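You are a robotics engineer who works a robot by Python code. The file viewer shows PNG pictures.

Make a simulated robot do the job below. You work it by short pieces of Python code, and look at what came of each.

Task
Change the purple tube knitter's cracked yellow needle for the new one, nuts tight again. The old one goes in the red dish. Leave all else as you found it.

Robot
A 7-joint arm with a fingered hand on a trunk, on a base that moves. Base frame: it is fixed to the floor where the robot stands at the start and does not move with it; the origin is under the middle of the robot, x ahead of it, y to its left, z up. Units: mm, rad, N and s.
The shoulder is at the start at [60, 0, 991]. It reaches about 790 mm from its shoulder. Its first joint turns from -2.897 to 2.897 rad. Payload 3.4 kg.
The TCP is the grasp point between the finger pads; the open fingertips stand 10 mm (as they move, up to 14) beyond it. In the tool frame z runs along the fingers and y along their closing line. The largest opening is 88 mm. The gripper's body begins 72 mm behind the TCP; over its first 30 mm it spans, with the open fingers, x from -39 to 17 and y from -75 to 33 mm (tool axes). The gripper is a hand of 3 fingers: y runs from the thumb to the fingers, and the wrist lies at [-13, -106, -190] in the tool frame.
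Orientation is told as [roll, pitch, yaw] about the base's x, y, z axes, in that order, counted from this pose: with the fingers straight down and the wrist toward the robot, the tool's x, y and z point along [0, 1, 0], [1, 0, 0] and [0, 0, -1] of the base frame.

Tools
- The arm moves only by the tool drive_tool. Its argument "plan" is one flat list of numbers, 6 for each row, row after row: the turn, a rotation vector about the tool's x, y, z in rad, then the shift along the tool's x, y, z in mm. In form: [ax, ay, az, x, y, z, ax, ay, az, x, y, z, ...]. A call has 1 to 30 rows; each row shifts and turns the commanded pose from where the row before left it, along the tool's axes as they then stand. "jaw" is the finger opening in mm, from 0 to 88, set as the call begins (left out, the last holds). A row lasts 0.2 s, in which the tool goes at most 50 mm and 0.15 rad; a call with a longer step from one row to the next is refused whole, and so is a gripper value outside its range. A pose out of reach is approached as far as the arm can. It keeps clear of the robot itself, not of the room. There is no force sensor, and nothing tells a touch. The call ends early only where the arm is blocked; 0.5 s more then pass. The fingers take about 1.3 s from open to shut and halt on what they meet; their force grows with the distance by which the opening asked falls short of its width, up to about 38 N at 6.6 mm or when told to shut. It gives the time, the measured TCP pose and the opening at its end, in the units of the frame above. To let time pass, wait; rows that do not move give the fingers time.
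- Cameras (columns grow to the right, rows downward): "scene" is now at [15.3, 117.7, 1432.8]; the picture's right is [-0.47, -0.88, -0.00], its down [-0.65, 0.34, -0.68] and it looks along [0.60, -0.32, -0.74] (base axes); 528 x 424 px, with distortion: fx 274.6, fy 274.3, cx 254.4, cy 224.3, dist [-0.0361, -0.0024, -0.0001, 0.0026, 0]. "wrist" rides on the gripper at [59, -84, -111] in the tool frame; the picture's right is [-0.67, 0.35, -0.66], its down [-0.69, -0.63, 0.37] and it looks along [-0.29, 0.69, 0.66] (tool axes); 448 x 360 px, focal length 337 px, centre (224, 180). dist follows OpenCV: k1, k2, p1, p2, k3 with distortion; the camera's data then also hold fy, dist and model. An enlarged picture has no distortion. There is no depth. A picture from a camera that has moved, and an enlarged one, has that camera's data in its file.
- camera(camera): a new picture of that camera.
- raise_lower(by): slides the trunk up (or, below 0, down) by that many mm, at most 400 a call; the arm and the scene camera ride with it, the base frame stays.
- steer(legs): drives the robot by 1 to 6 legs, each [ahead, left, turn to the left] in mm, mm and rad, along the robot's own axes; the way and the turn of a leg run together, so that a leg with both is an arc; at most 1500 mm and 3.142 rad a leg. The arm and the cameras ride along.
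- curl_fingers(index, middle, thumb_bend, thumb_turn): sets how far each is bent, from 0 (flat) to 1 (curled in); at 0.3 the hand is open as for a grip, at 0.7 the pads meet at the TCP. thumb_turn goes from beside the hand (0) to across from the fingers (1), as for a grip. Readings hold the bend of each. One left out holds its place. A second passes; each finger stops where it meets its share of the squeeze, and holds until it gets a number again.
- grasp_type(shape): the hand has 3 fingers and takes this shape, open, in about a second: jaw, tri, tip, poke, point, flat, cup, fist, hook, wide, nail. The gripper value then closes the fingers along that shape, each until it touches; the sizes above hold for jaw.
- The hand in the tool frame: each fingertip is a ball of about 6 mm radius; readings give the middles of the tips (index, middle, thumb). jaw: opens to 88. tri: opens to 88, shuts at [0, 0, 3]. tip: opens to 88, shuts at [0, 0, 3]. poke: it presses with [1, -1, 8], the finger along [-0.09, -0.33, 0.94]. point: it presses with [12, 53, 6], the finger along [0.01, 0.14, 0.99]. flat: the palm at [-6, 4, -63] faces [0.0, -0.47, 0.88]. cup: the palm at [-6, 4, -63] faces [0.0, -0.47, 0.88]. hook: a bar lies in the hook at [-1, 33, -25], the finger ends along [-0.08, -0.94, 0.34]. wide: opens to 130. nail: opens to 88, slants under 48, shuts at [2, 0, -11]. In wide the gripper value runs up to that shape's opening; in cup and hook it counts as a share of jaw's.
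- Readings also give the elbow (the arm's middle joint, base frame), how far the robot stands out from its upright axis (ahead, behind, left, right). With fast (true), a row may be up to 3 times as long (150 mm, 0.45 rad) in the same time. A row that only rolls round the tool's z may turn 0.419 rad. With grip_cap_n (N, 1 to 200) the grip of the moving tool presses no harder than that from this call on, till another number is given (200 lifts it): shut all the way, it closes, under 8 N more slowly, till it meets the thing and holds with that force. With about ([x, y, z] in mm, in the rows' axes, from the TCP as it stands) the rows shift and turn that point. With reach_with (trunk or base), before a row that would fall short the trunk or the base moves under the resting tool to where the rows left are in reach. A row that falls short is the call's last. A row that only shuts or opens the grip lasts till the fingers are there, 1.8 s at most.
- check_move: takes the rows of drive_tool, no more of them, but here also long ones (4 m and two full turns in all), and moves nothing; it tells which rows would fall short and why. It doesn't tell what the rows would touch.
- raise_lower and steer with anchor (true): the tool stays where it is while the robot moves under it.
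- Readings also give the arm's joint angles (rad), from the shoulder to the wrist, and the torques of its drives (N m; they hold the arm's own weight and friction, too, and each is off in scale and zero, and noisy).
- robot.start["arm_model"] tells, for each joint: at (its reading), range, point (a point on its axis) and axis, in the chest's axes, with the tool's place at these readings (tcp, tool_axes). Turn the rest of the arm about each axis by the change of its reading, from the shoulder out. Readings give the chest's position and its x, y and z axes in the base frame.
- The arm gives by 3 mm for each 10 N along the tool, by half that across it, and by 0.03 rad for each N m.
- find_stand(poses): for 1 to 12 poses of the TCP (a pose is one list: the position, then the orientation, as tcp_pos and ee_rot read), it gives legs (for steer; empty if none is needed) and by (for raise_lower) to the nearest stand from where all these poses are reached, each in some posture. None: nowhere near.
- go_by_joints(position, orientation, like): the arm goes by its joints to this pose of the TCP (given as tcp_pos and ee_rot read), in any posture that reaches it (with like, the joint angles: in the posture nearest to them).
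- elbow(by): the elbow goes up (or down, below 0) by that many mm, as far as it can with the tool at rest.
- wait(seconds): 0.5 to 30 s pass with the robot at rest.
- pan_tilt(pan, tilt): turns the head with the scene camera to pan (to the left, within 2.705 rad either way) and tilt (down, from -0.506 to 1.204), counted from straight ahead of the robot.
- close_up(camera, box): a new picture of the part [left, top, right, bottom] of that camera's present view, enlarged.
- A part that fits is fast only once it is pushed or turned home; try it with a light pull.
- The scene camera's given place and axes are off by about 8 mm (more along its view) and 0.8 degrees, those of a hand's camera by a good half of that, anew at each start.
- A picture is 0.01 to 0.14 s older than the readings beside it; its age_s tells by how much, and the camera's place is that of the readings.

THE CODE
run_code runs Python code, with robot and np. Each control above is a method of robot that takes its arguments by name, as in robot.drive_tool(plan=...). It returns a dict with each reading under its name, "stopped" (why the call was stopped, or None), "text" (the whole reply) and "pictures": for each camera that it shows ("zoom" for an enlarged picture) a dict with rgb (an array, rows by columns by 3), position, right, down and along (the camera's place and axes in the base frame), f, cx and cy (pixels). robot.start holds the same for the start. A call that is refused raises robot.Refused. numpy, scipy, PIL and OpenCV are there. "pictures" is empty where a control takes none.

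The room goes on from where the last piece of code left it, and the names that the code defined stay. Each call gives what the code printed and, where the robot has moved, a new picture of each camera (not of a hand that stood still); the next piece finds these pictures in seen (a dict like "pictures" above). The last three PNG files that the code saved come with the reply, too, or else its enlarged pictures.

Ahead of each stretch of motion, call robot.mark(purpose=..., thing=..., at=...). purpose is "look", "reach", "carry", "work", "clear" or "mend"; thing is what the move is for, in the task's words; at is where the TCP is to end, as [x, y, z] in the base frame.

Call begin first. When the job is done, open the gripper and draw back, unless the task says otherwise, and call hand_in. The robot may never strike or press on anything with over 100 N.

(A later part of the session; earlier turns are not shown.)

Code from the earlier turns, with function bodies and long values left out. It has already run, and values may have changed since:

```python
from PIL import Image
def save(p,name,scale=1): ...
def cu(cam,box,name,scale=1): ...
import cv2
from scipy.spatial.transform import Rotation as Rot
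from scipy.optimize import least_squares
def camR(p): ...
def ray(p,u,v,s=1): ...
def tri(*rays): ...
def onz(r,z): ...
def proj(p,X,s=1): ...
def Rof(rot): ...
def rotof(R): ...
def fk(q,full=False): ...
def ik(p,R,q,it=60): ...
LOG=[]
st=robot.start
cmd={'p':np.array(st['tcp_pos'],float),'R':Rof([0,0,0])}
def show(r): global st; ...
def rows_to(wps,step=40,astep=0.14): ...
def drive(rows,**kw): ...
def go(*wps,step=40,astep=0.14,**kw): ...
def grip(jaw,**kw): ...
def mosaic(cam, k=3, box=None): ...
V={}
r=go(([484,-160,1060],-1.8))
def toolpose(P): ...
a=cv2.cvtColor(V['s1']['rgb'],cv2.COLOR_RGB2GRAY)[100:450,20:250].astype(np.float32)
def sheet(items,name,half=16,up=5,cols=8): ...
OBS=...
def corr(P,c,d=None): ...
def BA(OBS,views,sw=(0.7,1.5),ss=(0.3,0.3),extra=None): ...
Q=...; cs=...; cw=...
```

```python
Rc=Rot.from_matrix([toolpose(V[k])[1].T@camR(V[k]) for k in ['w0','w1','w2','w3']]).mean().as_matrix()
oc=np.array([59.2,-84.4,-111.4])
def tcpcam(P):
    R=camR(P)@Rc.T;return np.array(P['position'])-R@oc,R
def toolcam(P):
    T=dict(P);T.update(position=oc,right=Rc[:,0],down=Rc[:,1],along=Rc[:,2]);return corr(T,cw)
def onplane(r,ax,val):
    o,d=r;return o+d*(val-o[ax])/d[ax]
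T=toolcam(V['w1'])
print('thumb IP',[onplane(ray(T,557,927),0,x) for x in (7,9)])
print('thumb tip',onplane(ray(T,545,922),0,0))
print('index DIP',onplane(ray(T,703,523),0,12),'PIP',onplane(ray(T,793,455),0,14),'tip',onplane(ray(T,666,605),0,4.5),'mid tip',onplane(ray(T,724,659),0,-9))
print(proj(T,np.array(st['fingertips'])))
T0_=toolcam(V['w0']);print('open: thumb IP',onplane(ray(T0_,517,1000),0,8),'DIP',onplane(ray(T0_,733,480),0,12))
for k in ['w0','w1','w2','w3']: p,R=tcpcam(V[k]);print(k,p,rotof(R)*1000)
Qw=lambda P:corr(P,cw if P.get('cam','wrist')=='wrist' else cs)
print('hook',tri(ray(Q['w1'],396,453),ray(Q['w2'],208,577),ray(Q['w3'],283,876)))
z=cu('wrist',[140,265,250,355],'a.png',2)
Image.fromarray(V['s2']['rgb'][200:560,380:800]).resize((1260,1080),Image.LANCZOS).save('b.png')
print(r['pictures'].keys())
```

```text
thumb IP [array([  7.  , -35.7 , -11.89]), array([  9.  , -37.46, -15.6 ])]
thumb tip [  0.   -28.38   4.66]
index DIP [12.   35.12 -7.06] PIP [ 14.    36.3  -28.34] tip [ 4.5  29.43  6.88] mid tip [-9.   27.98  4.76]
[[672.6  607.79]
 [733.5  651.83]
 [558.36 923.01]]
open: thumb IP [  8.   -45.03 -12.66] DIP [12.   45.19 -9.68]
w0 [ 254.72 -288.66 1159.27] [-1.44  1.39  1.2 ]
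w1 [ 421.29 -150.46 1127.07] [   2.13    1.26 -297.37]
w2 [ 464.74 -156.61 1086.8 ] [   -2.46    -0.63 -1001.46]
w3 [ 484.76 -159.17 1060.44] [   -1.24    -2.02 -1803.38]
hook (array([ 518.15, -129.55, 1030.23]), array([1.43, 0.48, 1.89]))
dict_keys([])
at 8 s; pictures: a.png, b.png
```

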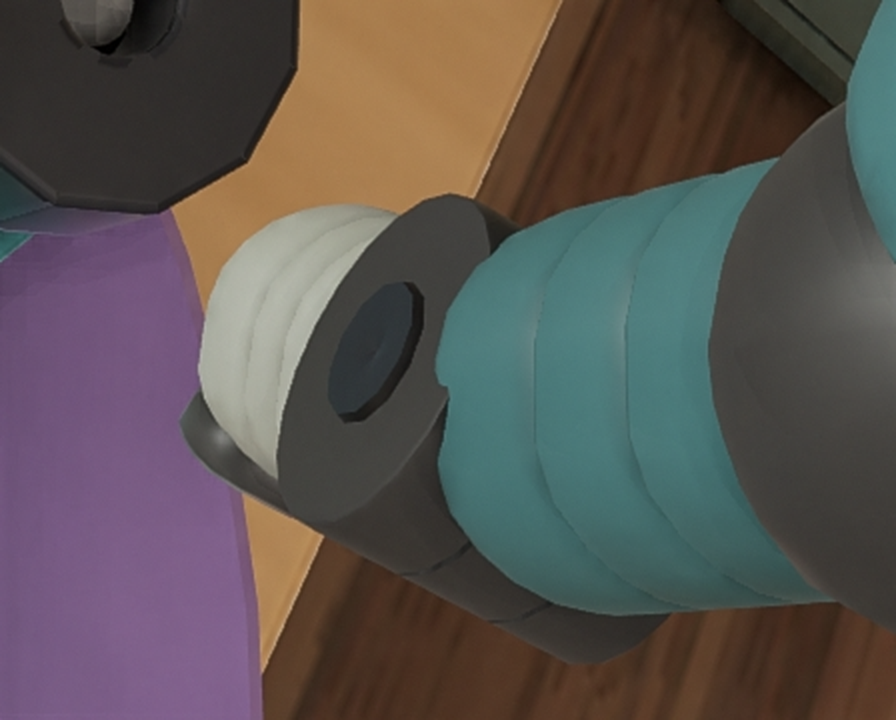

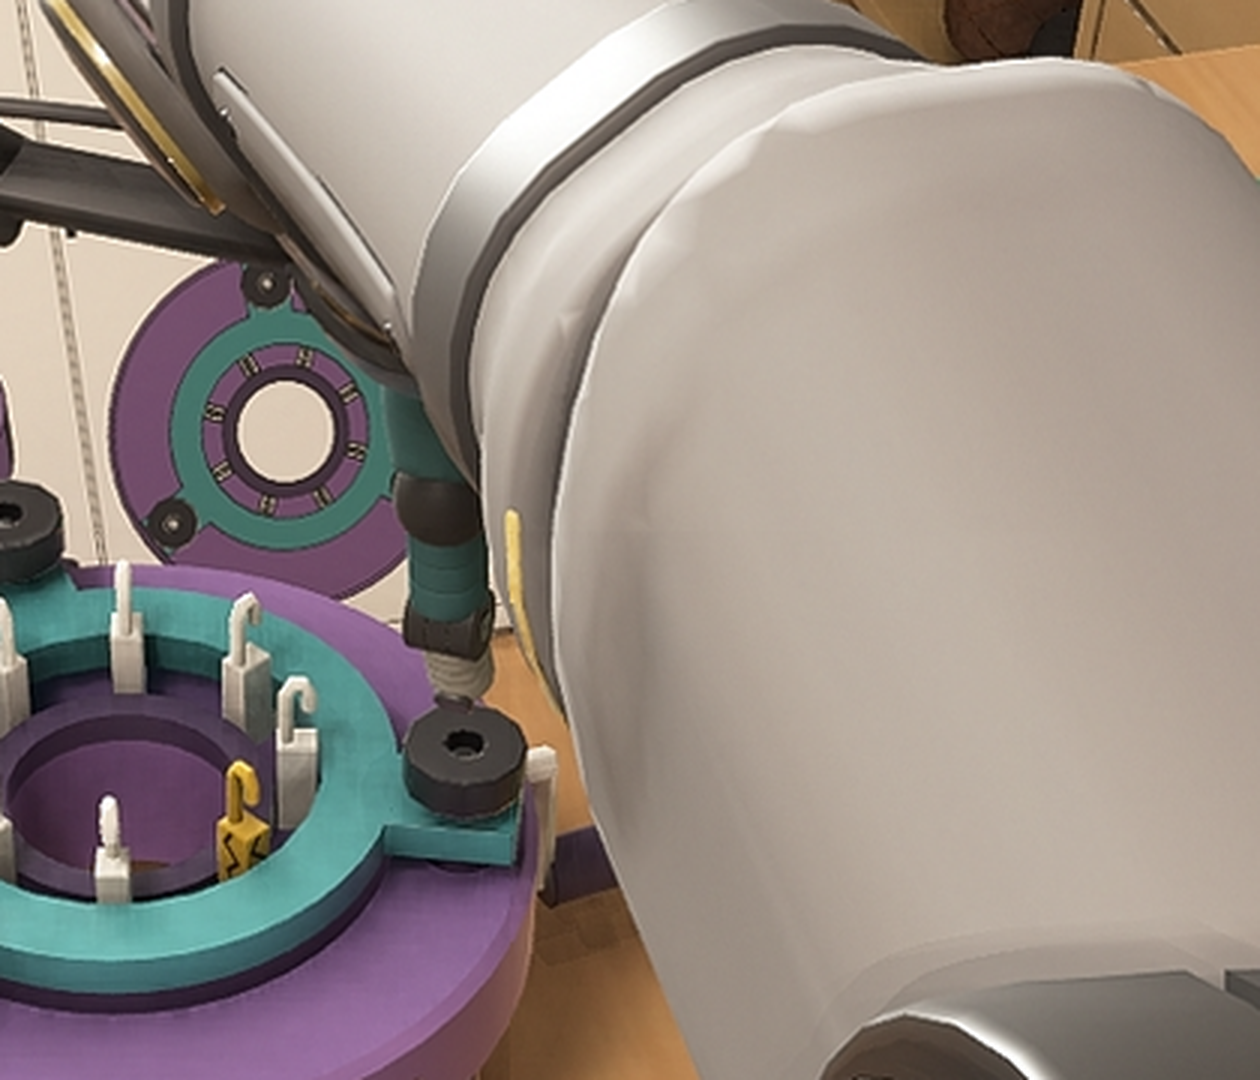

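```python
from scipy.ndimage import map_coordinates
def Rz(a): return np.array([[np.cos(a),-np.sin(a),0],[np.sin(a),np.cos(a),0],[0,0,1.]])
class M:
    def __init__(s): s.E=[];s.S=[];s.tag=[]
    def edge(s,a,b,tag='',n=4):
        t=(np.arange(n)+.5)/n*0.8+0.1
        for x in t: s.E.append(np.r_[a+(b-a)*x,b-a]);s.tag.append(tag)
    def prism(s,poly,z0,z1,R=np.eye(3),t=np.zeros(3),tag='',top=True,bot=True,vert=True,n=4,solid=True):
        poly=np.array(poly,float);m=len(poly)
        lo=np.c_[poly,np.full(m,z0)]@R.T+t;hi=np.c_[poly,np.full(m,z1)]@R.T+t
        for i in range(m):
            j=(i+1)%m
            if top: s.edge(hi[i],hi[j],tag,n)
            if bot: s.edge(lo[i],lo[j],tag,n)
            if vert: s.edge(lo[i],hi[i],tag,n)
        if solid:
            d=np.roll(poly,-1,0)-poly;nn=np.c_[d[:,1],-d[:,0],np.zeros(m)];nn/=np.linalg.norm(nn,axis=1)[:,None]
            A=np.r_[nn@R.T,[R[:,2]],[-R[:,2]]];b=np.r_[np.sum((nn@R.T)*lo,1),R[:,2]@hi[0],-R[:,2]@lo[0]]
            s.S.append((A,b))
    def circle(s,r,z,R=np.eye(3),t=np.zeros(3),tag='',n=60):
        for a in (np.arange(n)+.5)/n*2*np.pi:
            s.E.append(np.r_[R@np.array([r*np.cos(a),r*np.sin(a),z])+t,R@np.array([-np.sin(a),np.cos(a),0])]);s.tag.append(tag)
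    def visible(s,o):
        P=np.array(s.E)[:,:3];D=o-P;vis=np.ones(len(P),bool)
        for A,b in s.S:
            num=(b-0.12)[None]-P@A.T;den=D@A.T
            with np.errstate(divide='ignore',invalid='ignore'): t=num/den
            t1=np.where(den>0,t,np.inf).min(1);t0=np.where(den<0,t,-np.inf).max(1)
            vis&=~((np.maximum(t0,0)<np.minimum(t1,1)))
        return vis
def ngon(r,n,a=0): x=a+np.arange(n)*2*np.pi/n;return np.c_[r*np.cos(x),r*np.sin(x)]
def rect(x0,x1,y0,y1): return [(x0,y0),(x1,y0),(x1,y1),(x0,y1)]
def add_nut(m,c,a,g,R=np.eye(3),tag='nut'):
    m.prism(ngon(g['nr'],12,a),-g['nh'],0,R,np.array(c),tag,vert=False,n=3)
def add_ring(m,c,a,g,R=np.eye(3)):
    c=np.array(c);R=R@Rz(a)
    m.circle(g['Ro'],0,R,c,'ring',90);m.circle(g['Ro'],-g['rh'],R,c,'ring',90);m.circle(g['Ri'],0,R,c,'ring');m.circle(g['Ri'],-g['rh'],R,c,'ring')
    k=40;o=ngon(g['Ro'],k);i_=ngon(g['Ri']/np.cos(np.pi/k),k)
    for i in range(k): m.prism([i_[i],o[i],o[(i+1)%k],i_[(i+1)%k]],-g['rh'],0,R,c,top=False,bot=False,vert=False)
    for j in range(3):
        Rj=R@Rz(j*2*np.pi/3);w=g['tw']/2;x0=np.sqrt(g['Ro']**2-w*w);x1=g['Rt']
        m.prism(rect(x0-3,x1,-w,w),-g['rh'],0.3,Rj,c-Rj[:,2]*0.15,top=False,bot=False,vert=False)
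        f=lambda x,y,z:Rj@np.array([x,y,z])+c
        for z in (0,-g['rh']):
            m.edge(f(x0,w,z),f(x1,w,z),'ring',8);m.edge(f(x0,-w,z),f(x1,-w,z),'ring',8);m.edge(f(x1,-w,z),f(x1,w,z),'ring',8)
        for y in(-w,w): m.edge(f(x1,y,0),f(x1,y,-g['rh']),'ring')
    # drop ring samples inside the tabs
def add_needle(m,c,R,g,tag='needle',butt=True):
    # c: middle of the body's top face; x toward the butt
    m.prism(rect(-g['dl']/2,g['dl']/2,-g['dw']/2,g['dw']/2),-g['dh'],0,R,np.array(c),tag,n=4)
    for sx in(-1,1):
        for sy in(-1,1): m.edge(c+R@[sx*g['dl']/2,sy*g['dw']/2,0],c+R@[sx*g['dl']/2,sy*g['dw']/2,-20],tag,6)
    if butt: m.prism(rect(g['dl']/2,g['dl']/2+g['bl'],-g['bw']/2,g['bw']/2),-g['bz']-g['bh'],-g['bz'],R,np.array(c),tag,n=3)
G=dict(cx=536.1,cy=-93.3,a=-0.075,zr=1004.7,Ro=58,Ri=43,rh=9,tw=24,Rt=91,Rn=78.5,zn=1019.9,nr=14,nh=11,aR=0,aF=0,aL=0,
       da=0.33,dR=36.5,dz=1016,dl=9,dw=6,dh=50,bl=7,bw=6,bz=20,bh=6,Rb=96,zb=988)
def nutxy(g,k):
    a=g['a']+dict(F=0,L=1,R=2)[k]*2*np.pi/3;return np.array([g['cx']+g['Rn']*np.cos(a),g['cy']+g['Rn']*np.sin(a)])
def knit(g,nuts='FLR',ring=True,needles=range(8)):
    m=M();c=np.array([g['cx'],g['cy'],0])
    if ring: add_ring(m,c+[0,0,g['zr']],g['a'],g)
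    for k in nuts: add_nut(m,np.r_[nutxy(g,k),g['zn']],g['a'+k],g,tag='nut'+k)
    for i in needles:
        R=Rz(g['da']+i*np.pi/4);add_needle(m,c+R@[g['dR'],0,g['dz']],R,g,'needle%d'%i,butt=not ring)
    m.prism(ngon(g['Rb'],32),g['zb']-30,g['zb'],t=c,top=False,bot=False,vert=False)
    m.prism(ngon(30,24),g['zb'],g['zb']+8,t=c,top=False,bot=False,vert=False)
    return m
HAND=np.array([(625,570),(670,520),(780,420),(1000,340),(1344,380),(1344,1080),(600,1060),(475,970),(490,865),(690,850),(740,780),(680,690),(625,630)],float)
def handmask(P,uv,poly=None):
    if P.get('cam')!='wrist': return np.zeros(len(uv),bool)
    poly=HAND if poly is None else poly
    q=(uv-[P['cx'],P['cy']])/P['f']*1012.3+[672,540]
    return np.array([cv2.pointPolygonTest(poly.astype(np.float32),(float(a),float(b)),False)>=0 for a,b in q])
def findedges(P,m,L,mask=True,thr=4):
    E=np.array(m.E);vis=m.visible(np.array(P['position']));uv=proj(P,E[:,:3]);d=proj(P,E[:,:3]+0.1*E[:,3:]/np.linalg.norm(E[:,3:],axis=1)[:,None])-uv
    d/=np.linalg.norm(d,axis=1)[:,None];n=np.c_[-d[:,1],d[:,0]];H,W=P['rgb'].shape[:2]
    vis&=(uv[:,0]>L+2)&(uv[:,0]<W-L-3)&(uv[:,1]>L+2)&(uv[:,1]<H-L-3)&((E[:,:3]-P['position'])@np.array(P['along'])>0)
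    if mask is True: vis&=~handmask(P,uv)
    elif callable(mask): vis&=~mask(uv)
    idx=np.where(vis)[0]
    if '_g' not in P: P['_g']=cv2.GaussianBlur(255*(P['rgb'].astype(np.float32)/255)**0.7,(0,0),0.8)
    s=np.arange(-L-1,L+1.01,0.5);prof=0
    for o in(-1.5,0,1.5):
        q=uv[idx,None]+s[None,:,None]*n[idx,None]+o*d[idx,None]
        prof=prof+np.stack([map_coordinates(P['_g'][...,c],[q[...,1],q[...,0]],order=1) for c in range(3)],-1)/3
    g=np.linalg.norm(prof[:,2:]-prof[:,:-2],axis=2);s=s[1:-1]
    pk=np.zeros_like(g,bool);pk[:,1:-1]=(g[:,1:-1]>=g[:,2:])&(g[:,1:-1]>g[:,:-2])
    sc=np.where(pk,np.minimum(g,40)**0.7*np.exp(-0.5*(s/(0.8*L))**2),0);j=sc.argmax(1);ii=np.arange(len(j));ok=(sc[ii,j]>0)&(g[ii,j]>thr);j=np.clip(j,1,len(s)-2)
    a,b,c=g[ii,j-1],g[ii,j],g[ii,j+1];off=s[j]+0.5*np.clip(0.5*(a-c)/(a-2*b+c-1e-9),-1,1)
    return idx[ok],(uv[idx]+off[:,None]*n[idx])[ok],n[idx][ok]
def fit(fn,g,free,views,Ls=(8,5,3,2),vfree=None,prior=None,mask=True,tags=None,verbose=True):
    g=dict(g);D=np.zeros((len(views),6));g0=dict(g)
    for L in Ls:
        m=fn(g);obs=[]
        for i,P in enumerate(views):
            Pi=corr(P,np.zeros(6),D[i]);o=findedges(Pi,m,L,mask[i] if isinstance(mask,list) else mask);P['_g']=Pi['_g']
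            if tags: k=np.array([any(m.tag[j].startswith(t) for t in tags) for j in o[0]],bool);o=tuple(x[k] for x in o)
            obs.append(o)
        E0=np.array(m.E)[:,:3];J=[]
        for k in free:
            h=dict(g);h[k]+=1e-4;J.append((np.array(fn(h).E)[:,:3]-E0)/1e-4)
        J=np.array(J).reshape(len(free),len(E0),3);nf=len(free)
        def f(x):
            E=E0+np.tensordot(x[:nf],J,1);r=[]
            for i,(P,(idx,uv,n)) in enumerate(zip(views,obs)):
                Pi=corr(P,np.zeros(6),x[nf+6*i:nf+6*i+6]) if vfree else P
                if len(idx): r.append(np.sum((proj(Pi,E[idx])-uv)*n,1))
            if vfree: r.append((x[nf:].reshape(-1,6)/np.repeat(vfree,3)).ravel())
            r.append(np.array([(g[k]+x[i]-g0[k])/(prior or {}).get(k,30) for i,k in enumerate(free)]))
            return np.concatenate(r)
        s=least_squares(f,np.r_[np.zeros(nf),D.ravel() if vfree else []],loss='cauchy',f_scale=max(0.7,L/4),x_scale='jac')
        for i,k in enumerate(free): g[k]+=s.x[i]
        if vfree: D=s.x[nf:].reshape(-1,6)
    if verbose: print('n',[len(o[0]) for o in obs],'med px',np.median(np.abs(s.fun)).round(2),{k:round(float(g[k]),3) for k in free})
    if vfree and verbose: print(D)
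    return g,[corr(P,np.zeros(6),D[i]) for i,P in enumerate(views)]
def overlay(P,m,name,box=None,up=1,pts=None,gam=0.8):
    im=(255*(P['rgb']/255.)**gam).astype(np.uint8);H,W=im.shape[:2];l,t,r_,b=box or(0,0,W,H)
    im=cv2.resize(np.ascontiguousarray(im[t:b,l:r_]),None,fx=up,fy=up,interpolation=cv2.INTER_CUBIC)
    if m is not None:
        E=np.array(m.E)[m.visible(np.array(P['position']))]
        for u,v in (proj(P,E[:,:3])-[l,t]+.5)*up-.5:
            if abs(u)<5000 and abs(v)<5000: cv2.circle(im,(int(round(u*16)),int(round(v*16))),20,(255,40,0),-1,cv2.LINE_AA,4)
    if pts is not None:
        for u,v in (proj(P,np.array(pts))-[l,t]+.5)*up-.5: cv2.drawMarker(im,(int(round(u)),int(round(v))),(0,255,0),cv2.MARKER_CROSS,12,1)
    if name: Image.fromarray(im).save(name)
    return im
overlay(Q['w1'],knit(G),'a.png',(0,100,560,720),2)
overlay(Q['s0'],knit(G),'b.png',(340,380,680,620),3)
```

```text
at 8 s; pictures: a.png, b.png
```

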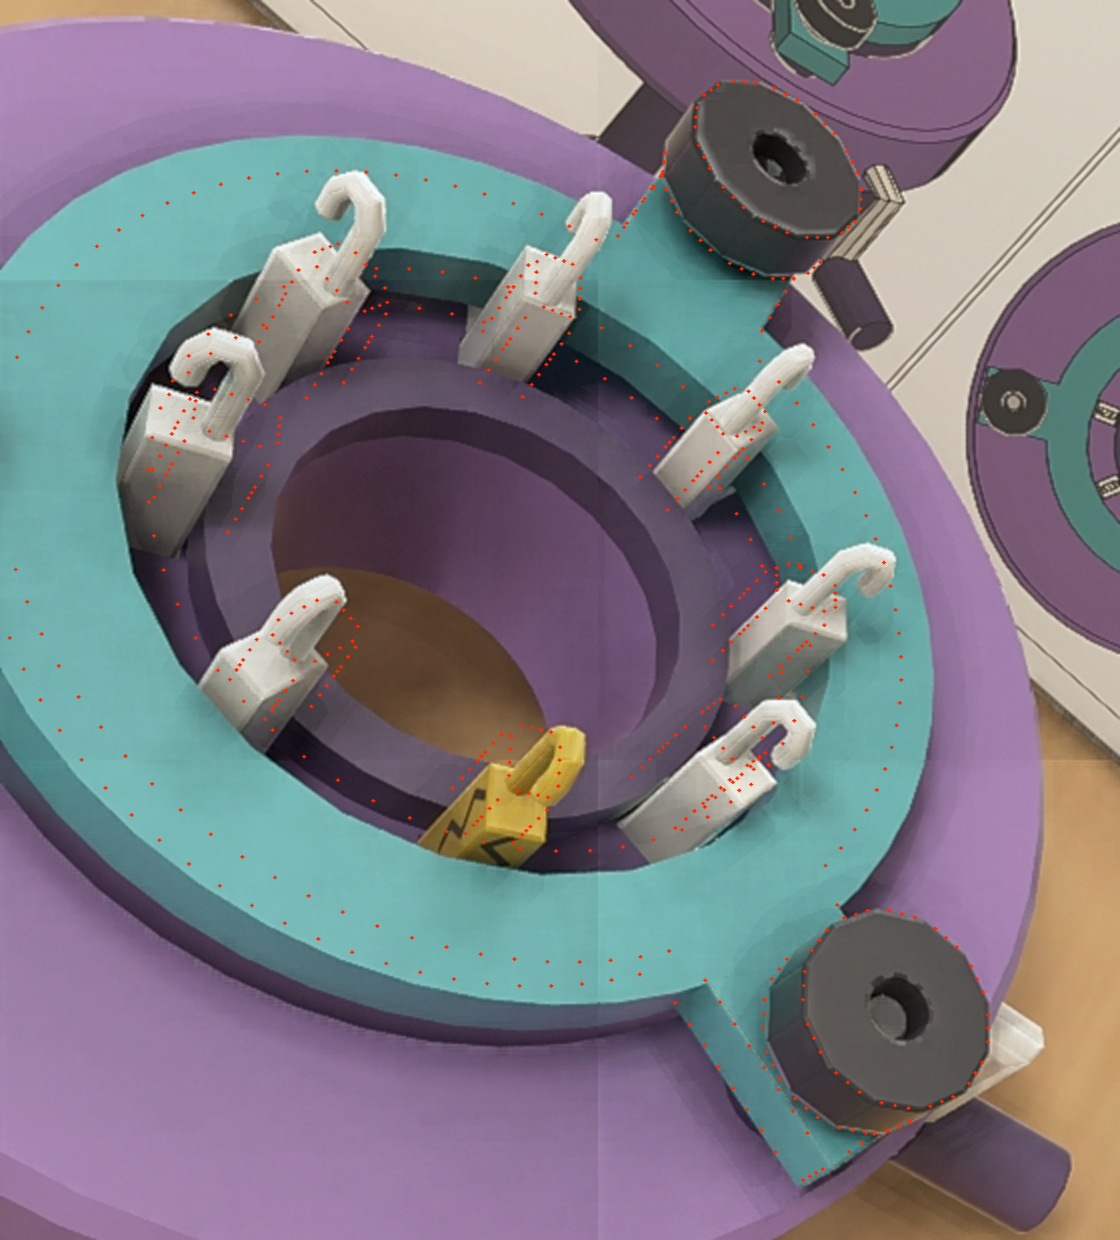

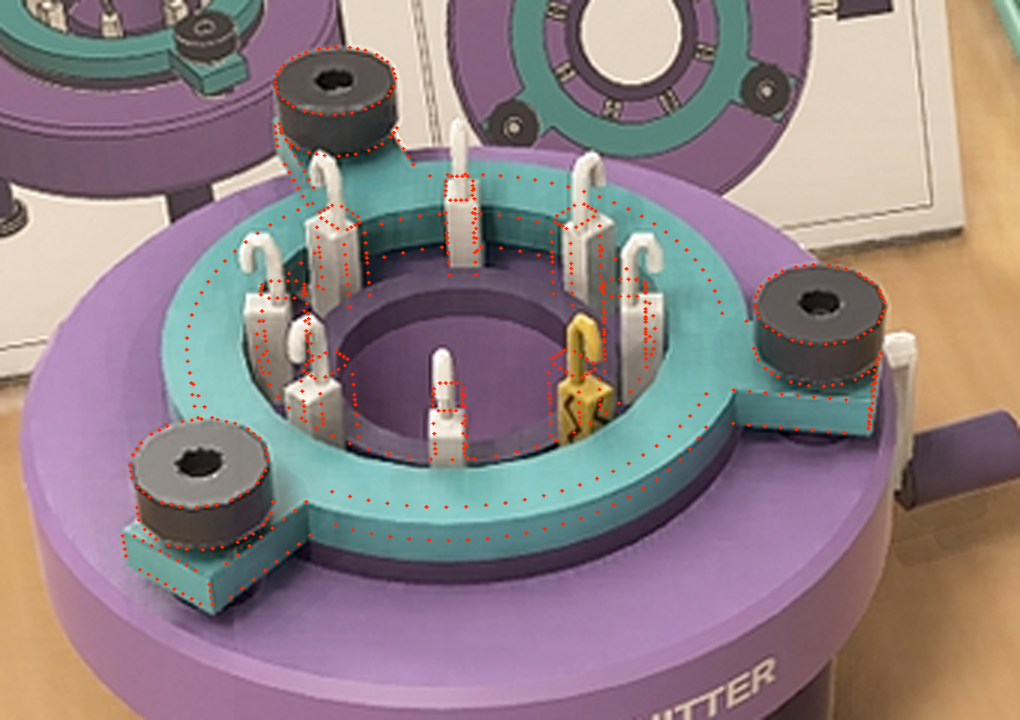

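```python
G.update(Ro=63.5,Ri=46.5,dR=40,dz=1014.2,da=0.345,nh=12)
views=[Q[k] for k in ['w0','w1','w2','w3','s0','s1']]
free=['cx','cy','a','zr','Ro','Ri','rh','tw','Rt','Rn','zn','nr','nh','aR','aF','aL','da','dR','dz','dl','dw']
G,vv=fit(knit,G,free,views,Ls=(10,6,4,3))
G,vv=fit(knit,G,free,views,Ls=(3,2,2),vfree=(0.15,0.4))
overlay(vv[1],knit(G),'a.png',(0,100,560,720),2)
overlay(vv[3],knit(G),'b.png',(0,620,560,1080),2)
overlay(vv[4],knit(G),'c.png',(340,380,680,620),3)
print({k:nutxy(G,k) for k in 'FLR'})
```

```text
n [232, 585, 260, 157, 708, 716] med px 0.32 {'cx': 535.802, 'cy': -93.209, 'a': -0.072, 'zr': 1005.028, 'Ro': 63.343, 'Ri': 45.925, 'rh': 9.923, 'tw': 23.82, 'Rt': 91.339, 'Rn': 78.385, 'zn': 1020.03, 'nr': 13.876, 'nh': 10.04, 'aR': 0.031, 'aF': 0.072, 'aL': 0.01, 'da': 0.321, 'dR': 40.211, 'dz': 1012.283, 'dl': 9.193, 'dw': 7.159}
n [231, 581, 257, 155, 705, 712] med px 0.26 {'cx': 535.669, 'cy': -93.196, 'a': -0.072, 'zr': 1005.344, 'Ro': 63.312, 'Ri': 45.927, 'rh': 9.939, 'tw': 23.752, 'Rt': 91.317, 'Rn': 78.387, 'zn': 1020.359, 'nr': 13.931, 'nh': 9.699, 'aR': 0.027, 'aF': 0.053, 'aL': 0.013, 'da': 0.321, 'dR': 40.205, 'dz': 1012.586, 'dl': 9.147, 'dw': 7.147}
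[[-0.06  0.02  0.01  0.26 -0.03 -0.11]
 [ 0.12  0.   -0.03  0.11 -0.13 -0.06]
 [-0.03 -0.23 -0.04  0.01  0.09  0.12]
 [ 0.01  0.12  0.77  0.09  0.06  0.02]
 [ 0.01 -0.02  0.01 -0.1  -0.11 -0.  ]
 [ 0.01 -0.01  0.03 -0.07 -0.17  0.  ]]
{'F': array([613.85, -98.82]), 'L': array([501.45, -22.67]), 'R': array([ 491.7 , -158.09])}
at 8 s; pictures: a.png, b.png, c.png
```

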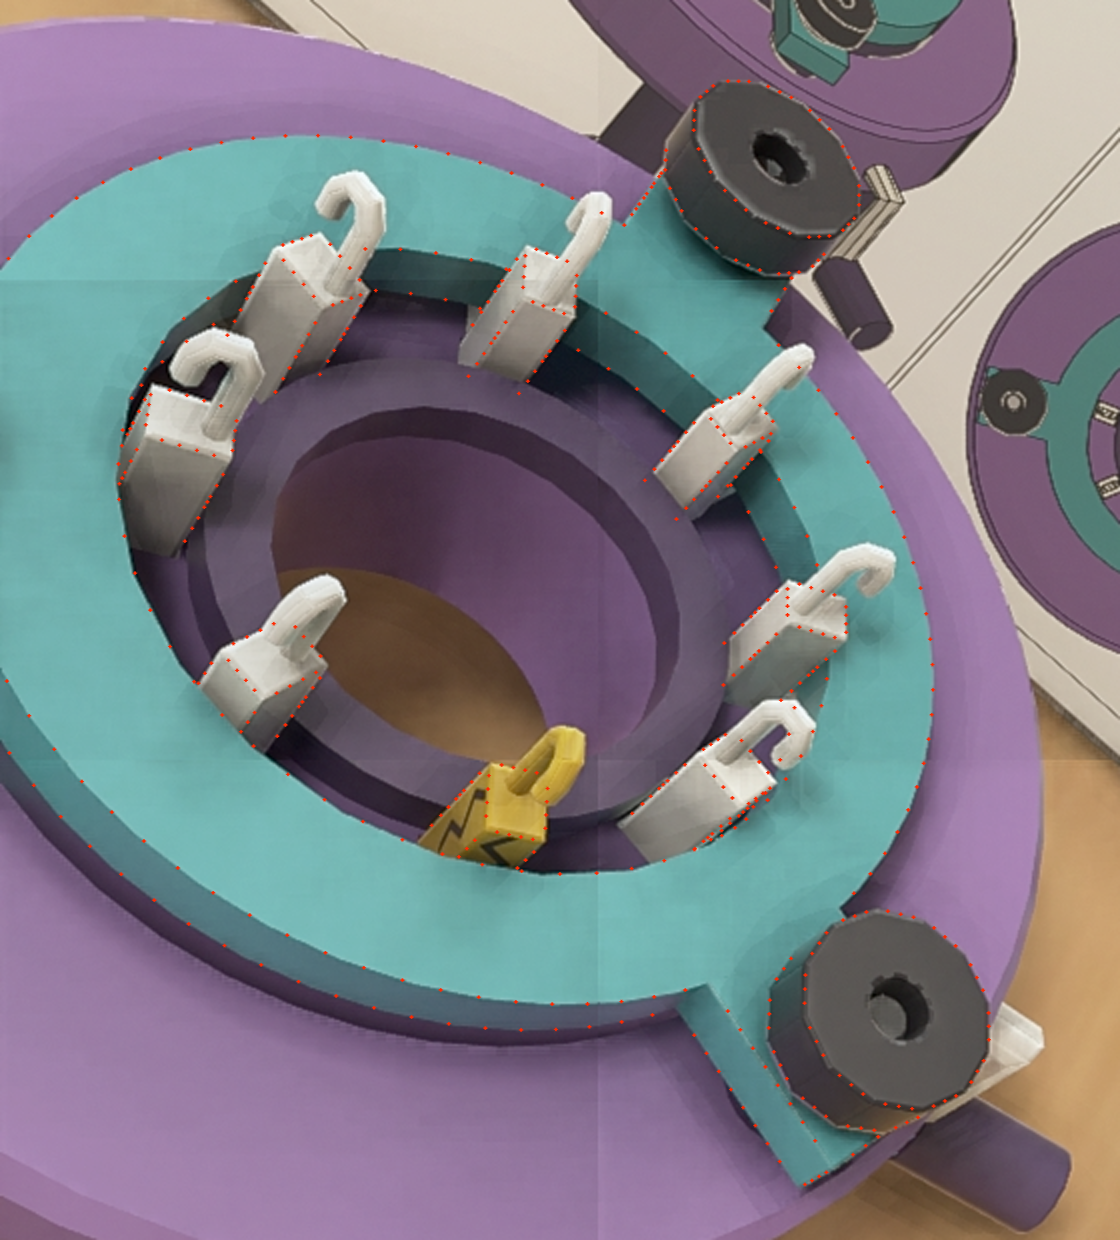

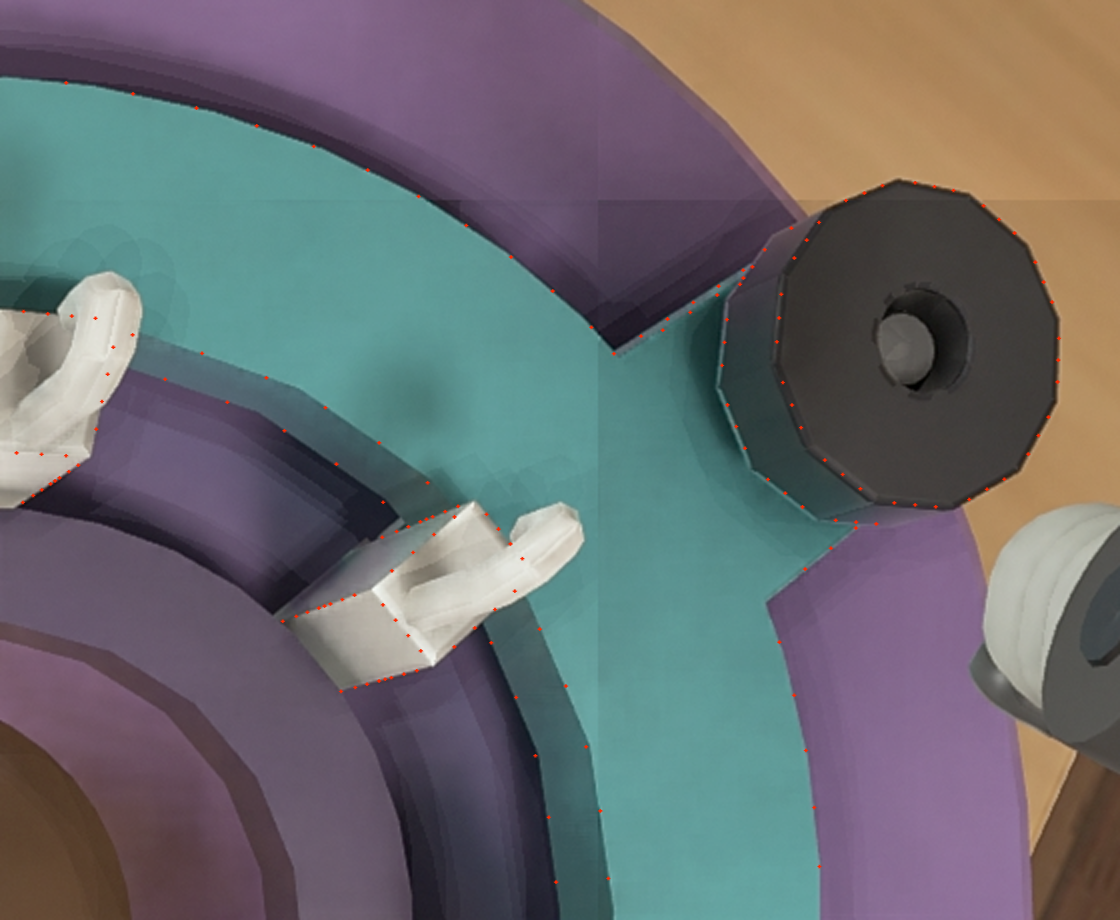

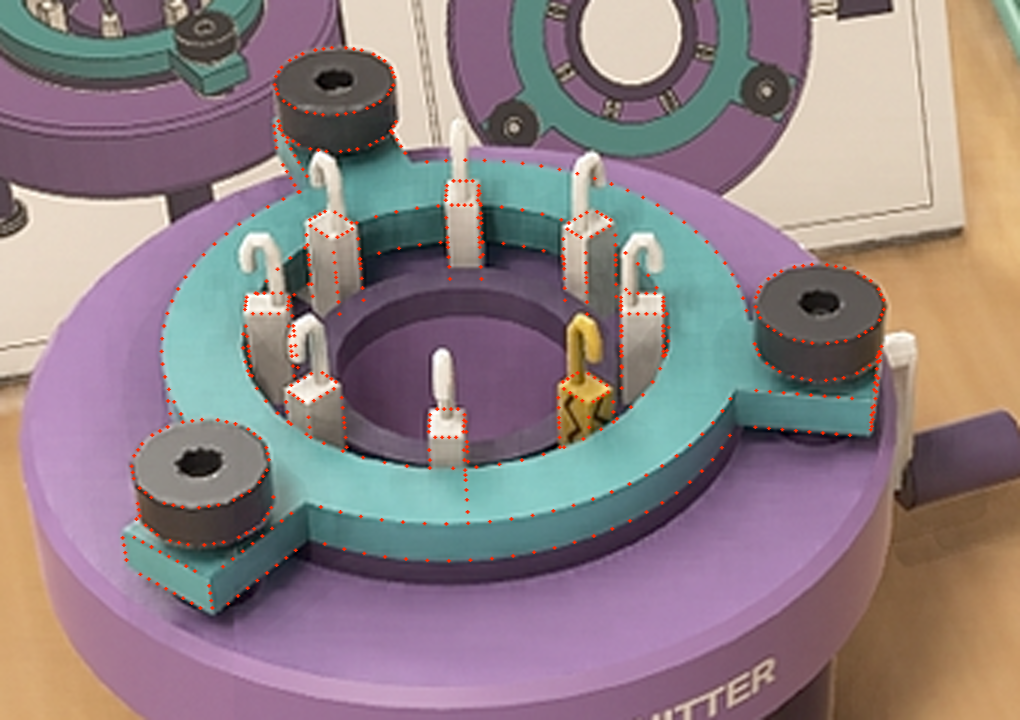

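```python
BIAS=np.array([0.5,0.8,1.2])
CAL=[]
def wz(box=(130,170,300,340),k=None):
    P=robot.close_up(camera='wrist',box=list(box))['pictures']['zoom'];P['cam']='wrist';P['st']=LOG[-1] if LOG else None
    p,R=tcpcam(P);CAL.append(dict(cmd=cmd['p'].copy(),Rc=cmd['R'].copy(),p=p,R=R,tcp=st['tcp_pos'],rot=st['ee_rot']))
    return P
def nutfit(P,c,a0=None,Ls=(10,6,3,2),mask=None,freez=True,tilt=False):
    # fit the nut's top outline; P in any frame with z up
    def fn(g):
        m=M();R=Rot.from_rotvec([g['tx'],g['ty'],0]).as_matrix();add_nut(m,[g['x'],g['y'],g['z']],g['a'],G,R);m.circle(4.2,0,R,np.array([g['x'],g['y'],g['z']]),n=16) if False else None;return m
    best=None
    for a in ([a0] if a0 is not None else np.arange(4)*np.pi/24):
        g,_=fit(fn,dict(x=c[0],y=c[1],z=c[2],a=a,tx=0,ty=0),['x','y','a']+(['z'] if freez else [])+(['tx','ty'] if tilt else []),[P],Ls=Ls,mask=mask or False,verbose=False)
        m=fn(g);idx,uv,n=findedges(P,m,2,mask or False);e=np.abs(np.sum((proj(P,np.array(m.E)[idx,:3])-uv)*n,1));sc=np.sum(np.exp(-e**2/0.7))
        if best is None or sc>best[0]: best=(sc,g,m)
    return best[1],best[2],best[0]
pR=np.r_[nutxy(G,'R'),1019.0]
r=go((pR-BIAS+[0,0,25],-1.9),(pR-BIAS,-1.9,13),jaw=38)
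P=wz();Pc=Qw(P);p,R=tcpcam(P);print('tcp by camera',p,rotof(R))
g,m,sc=nutfit(Pc,np.r_[pR[:2],1020.2],G['aR'],freez=False);print(g,sc,'in tool',R.T@(np.array([g['x'],g['y'],g['z']])-p))
overlay(Pc,m,'a.png',up=2)
```

```text
t 8.9 stop None tcp [493.9, -158.0, 1017.5] rot [0.0, -0.003, -1.901] gap 37.7 | cmd [ 491.2 -158.9 1017.8] [0.0, 0.0, -1.9] chest z 1061.4
tcp by camera [ 491.86 -158.79 1018.38] [-0.  -0.  -1.9]
{'x': np.float64(491.05791532179535), 'y': np.float64(-158.77596971505508), 'z': np.float64(1020.2), 'a': np.float64(0.038511295796452204), 'tx': 0, 'ty': 0} 38.42156073010279 in tool [-0.77  0.25 -1.82]
at 9 s; pictures: scene, wrist, a.png
```

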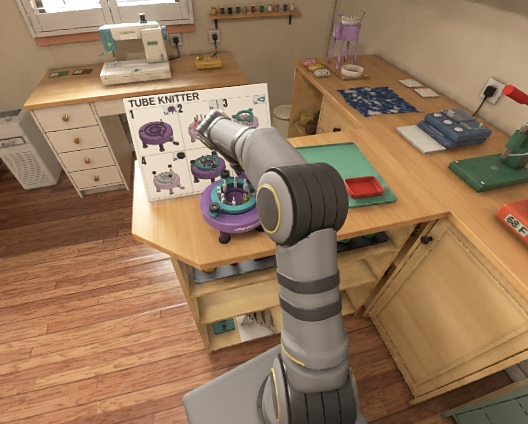

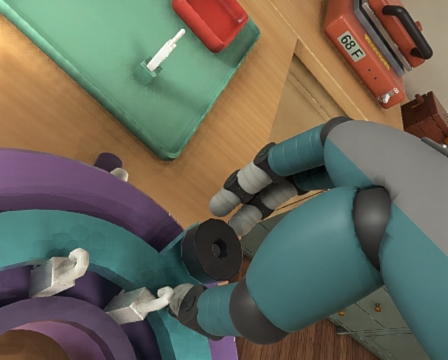

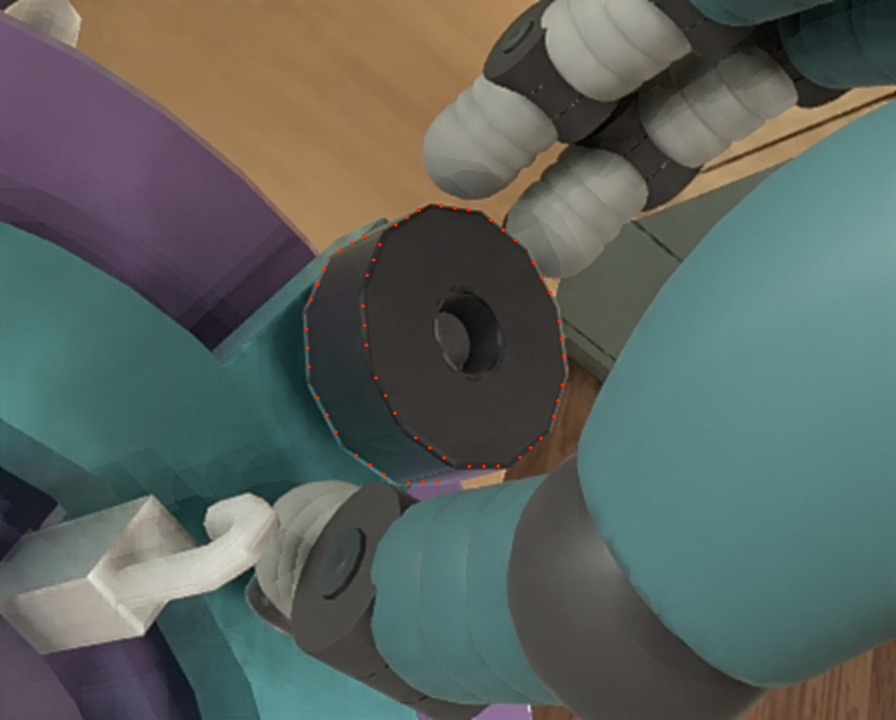

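```python
robot.mark(purpose='work',thing='right nut',at=pR.tolist())
r=grip(0);print(r['fingertips'],r['bend'],r['joint torques'])
P=wz();Pc=Qw(P);p,R=tcpcam(P);g,m,sc=nutfit(Pc,np.r_[pR[:2],1020.2],G['aR'],freez=False);print(p,g,sc,'in tool',R.T@(np.array([g['x'],g['y'],g['z']])-p))
overlay(Pc,m,'a.png',up=2)
def roll(d,amax=0.4,dz=0,**kw):
    n=int(np.ceil(abs(d)/amax-1e-9));return drive([np.r_[0,0,-d/n,0,0,-dz/n] for _ in range(n)],**kw)
r=roll(0.45,0.12);print(r['fingertips'],r['bend'],r['joint torques'])
P=wz();Pc=Qw(P);p,R=tcpcam(P);g,m,sc=nutfit(Pc,np.r_[pR[:2],1020.2],freez=False);print(p,g,sc,'in tool',R.T@(np.array([g['x'],g['y'],g['z']])-p))
mk=knit(G,nuts='FL');mk.E+=m.E;mk.S+=m.S
overlay(Pc,mk,'b.png',up=2)
```

```text
t 10.5 stop None tcp [494.1, -158.1, 1017.6] rot [0.0, -0.004, -1.899] gap 17.5 | cmd [ 491.2 -158.9 1017.8] [0.0, 0.0, -1.9] chest z 1061.4
[[5.2, 17.0, 3.2], [-10.7, 15.1, 2.6], [0.2, -13.7, 1.5]] [0.62, 0.62, 0.6, 1.0] [0.78, -10.83, 0.18, -4.79, -0.53, 0.58, 0.01]
[ 492.01 -158.81 1018.5 ] {'x': np.float64(491.01954452614876), 'y': np.float64(-158.84272114039223), 'z': np.float64(1020.2), 'a': np.float64(0.026489882097304338), 'tx': 0, 'ty': 0} 27.816784642175143 in tool [-0.93  0.35 -1.7 ]
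t 11.9 stop None tcp [493.4, -158.3, 1017.7] rot [0.0, -0.003, -1.452] gap 16.4 | cmd [ 491.2 -158.9 1017.8] [0.0, 0.0, -1.45] chest z 1061.4
[[4.9, 14.0, 2.3], [-8.7, 15.5, 3.2], [2.4, -16.1, 1.8]] [0.63, 0.63, 0.6, 0.99] [0.93, -10.2, 0.11, -5.15, -0.73, 0.28, -0.04]
[ 491.77 -158.68 1018.93] {'x': np.float64(491.13845967575975), 'y': np.float64(-158.39015315313284), 'z': np.float64(1020.2), 'a': np.float64(0.2851193473544824), 'tx': 0, 'ty': 0} 22.63287888356128 in tool [-0.6  -0.35 -1.27]
at 12 s; pictures: scene, wrist, a.png, b.png
```

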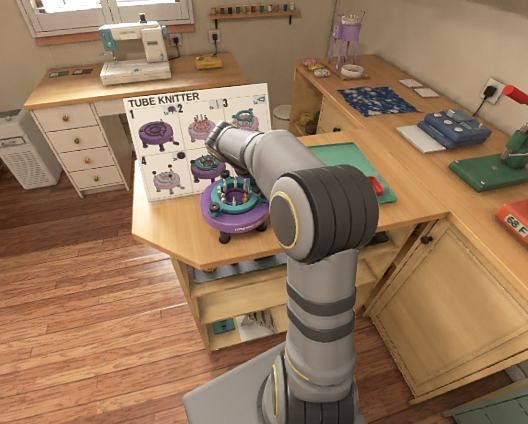

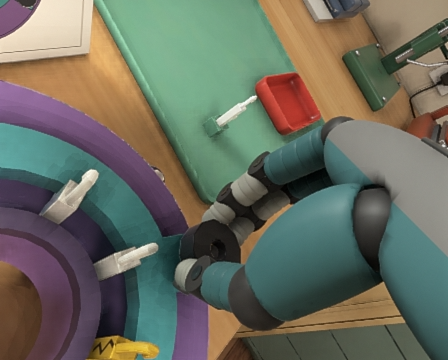

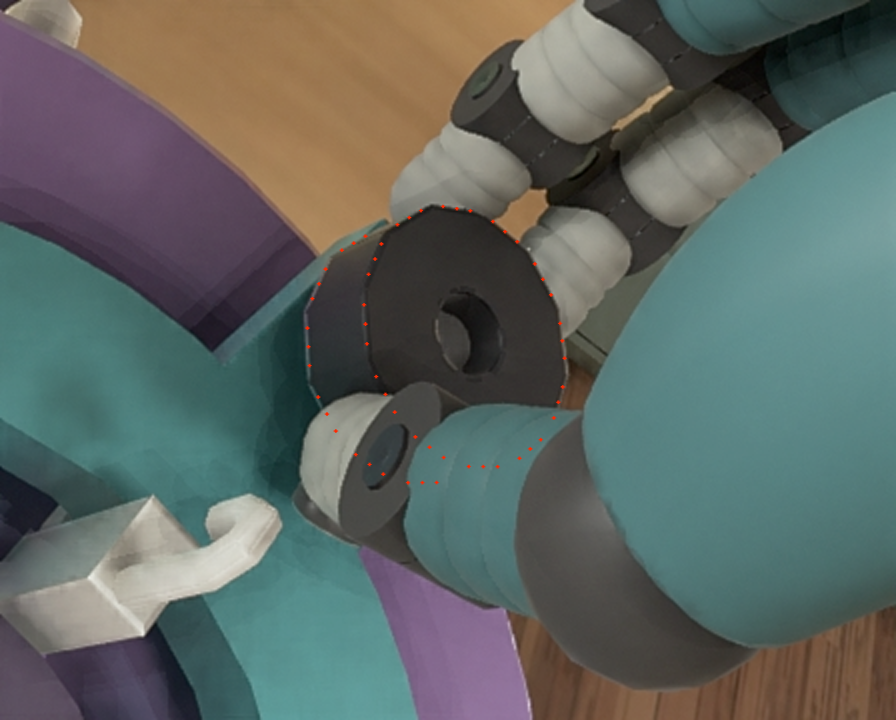

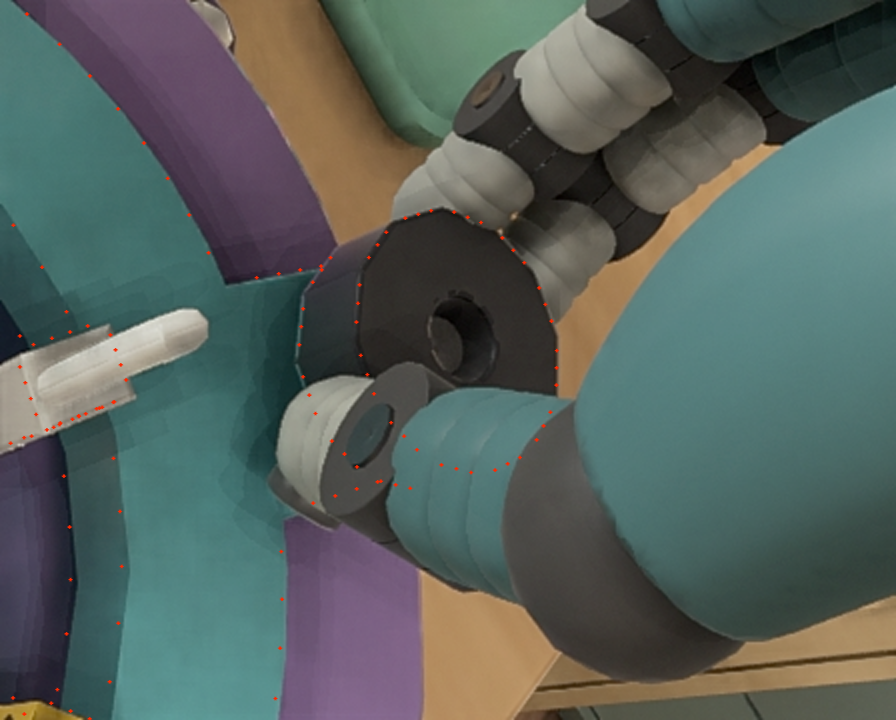

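```python
r=roll(1.75,0.3);print(r['fingertips'],r['bend'],r['joint torques'])
def look_nut(k,name='a.png',z=None,nuts=None):
    P=wz((110,150,320,350));Pc=Qw(P);p,R=tcpcam(P)
    # correct the view on the ring, then fit the nut's height on its stud
    def fn(g):
        m=knit(G,nuts='',needles=[]);add_nut(m,np.r_[nutxy(G,k),g['z']],g['a'],G);return m
    g,m,sc=nutfit(Pc,np.r_[nutxy(G,k),z or 1020.2],freez=False,Ls=(14,8,4,2))
    c=np.array([g['x'],g['y'],g['z']]);o=Pc['position'];d=c-o
    t=np.dot(nutxy(G,k)-o[:2],d[:2])/np.dot(d[:2],d[:2]);c2=o+t*d
    print('tcp',p,'nut on axis',c2,'angle',round(g['a']%(np.pi/6),3),'score',round(sc),'in tool',R.T@(c2-p))
    mk=knit(G,nuts='');mk.E+=m.E;mk.S+=m.S
    overlay(Pc,mk,name,up=2);return c2
c2=look_nut('R')
```

```text
t 13.6 stop None tcp [490.8, -157.3, 1018.3] rot [0.0, -0.002, 0.298] gap 15.9 | cmd [ 491.2 -158.9 1017.8] [0.0, 0.0, 0.3] chest z 1059.7
[[4.9, 14.0, 2.3], [-7.4, 16.1, 2.9], [0.7, -15.1, 2.3]] [0.64, 0.61, 0.6, 1.0] [1.13, -7.02, 0.14, -7.25, -0.16, -1.31, -0.16]
tcp [ 491.93 -158.08 1019.68] nut on axis [ 491.17 -159.54 1022.5 ] angle 0.496 score 22 in tool [-1.18 -1.14 -2.82]
at 14 s; pictures: scene, wrist, a.png
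```

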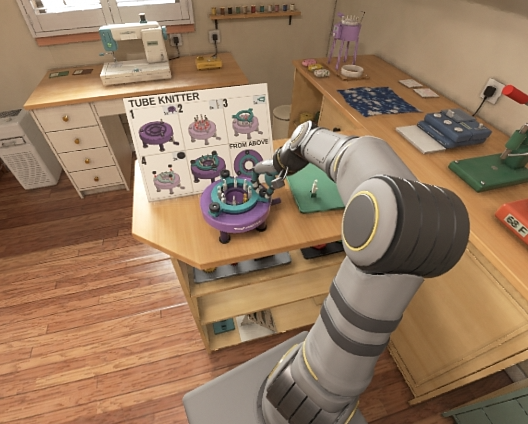

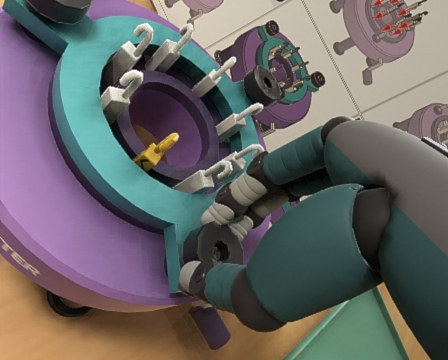

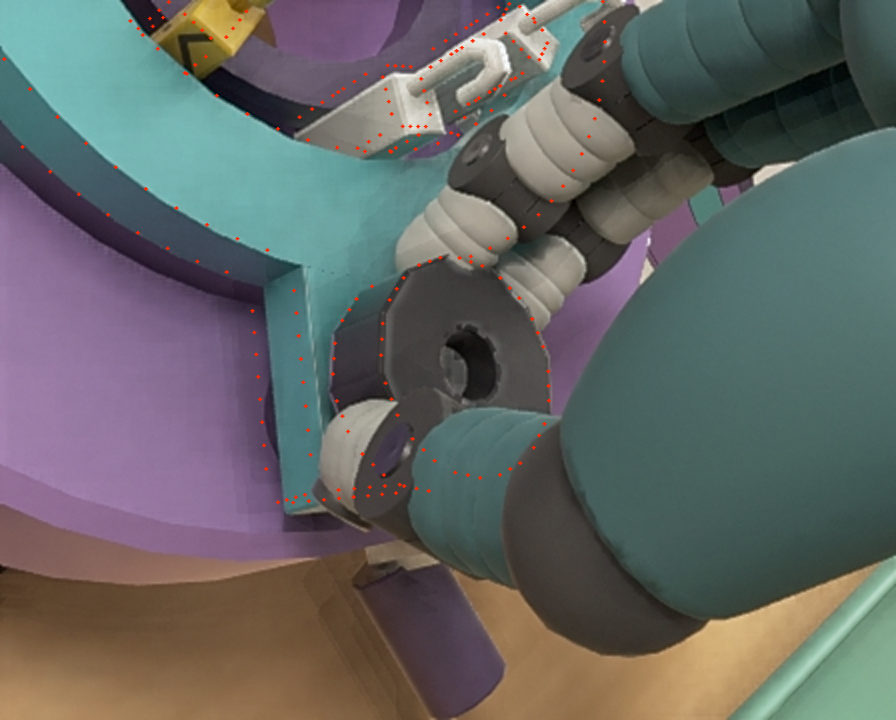

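```python
def sz(box=(190,160,290,240)):
    P=robot.close_up(camera='scene',box=list(box))['pictures']['zoom'];P['cam']='scene';return P
S4=sz();V['w4']=mosaic('wrist',3,(0,0,300,360))
g1,_=fit(lambda g:knit(g,nuts='FL'),G,['cx','cy','a'],[Qw(S4)],Ls=(5,3,2))
g1,_=fit(lambda g:knit(g,nuts='FL'),G,['cx','cy','a'],[Qw(V['s1'])],Ls=(5,3,2))
g1,_=fit(lambda g:knit(g,nuts='FL'),G,['cx','cy','a'],[Qw(V['w4'])],Ls=(10,6,3,2))
g2,vv=fit(lambda g:knit(g,nuts='FL'),G,[],[Qw(V['w4'])],Ls=(10,6,3,2),vfree=(2,5))
print(S4['position'],V['s1']['position'])
overlay(Qw(S4),knit(G),'a.png',up=2);overlay(Qw(V['w4']),knit(G),'b.png')
```

```text
n [652] med px 0.28 {'cx': 535.125, 'cy': -93.138, 'a': -0.069}
n [664] med px 0.19 {'cx': 535.333, 'cy': -92.997, 'a': -0.072}
n [498] med px 0.74 {'cx': 536.472, 'cy': -94.826, 'a': -0.069}
n [505] med px 0.32 {}
[[-0.24  2.23 -0.56  1.43  1.88 -4.04]]
[  15.3  118.9 1502.6] [  15.6  118.1 1502.9]
at 14 s; pictures: a.png, b.png
```

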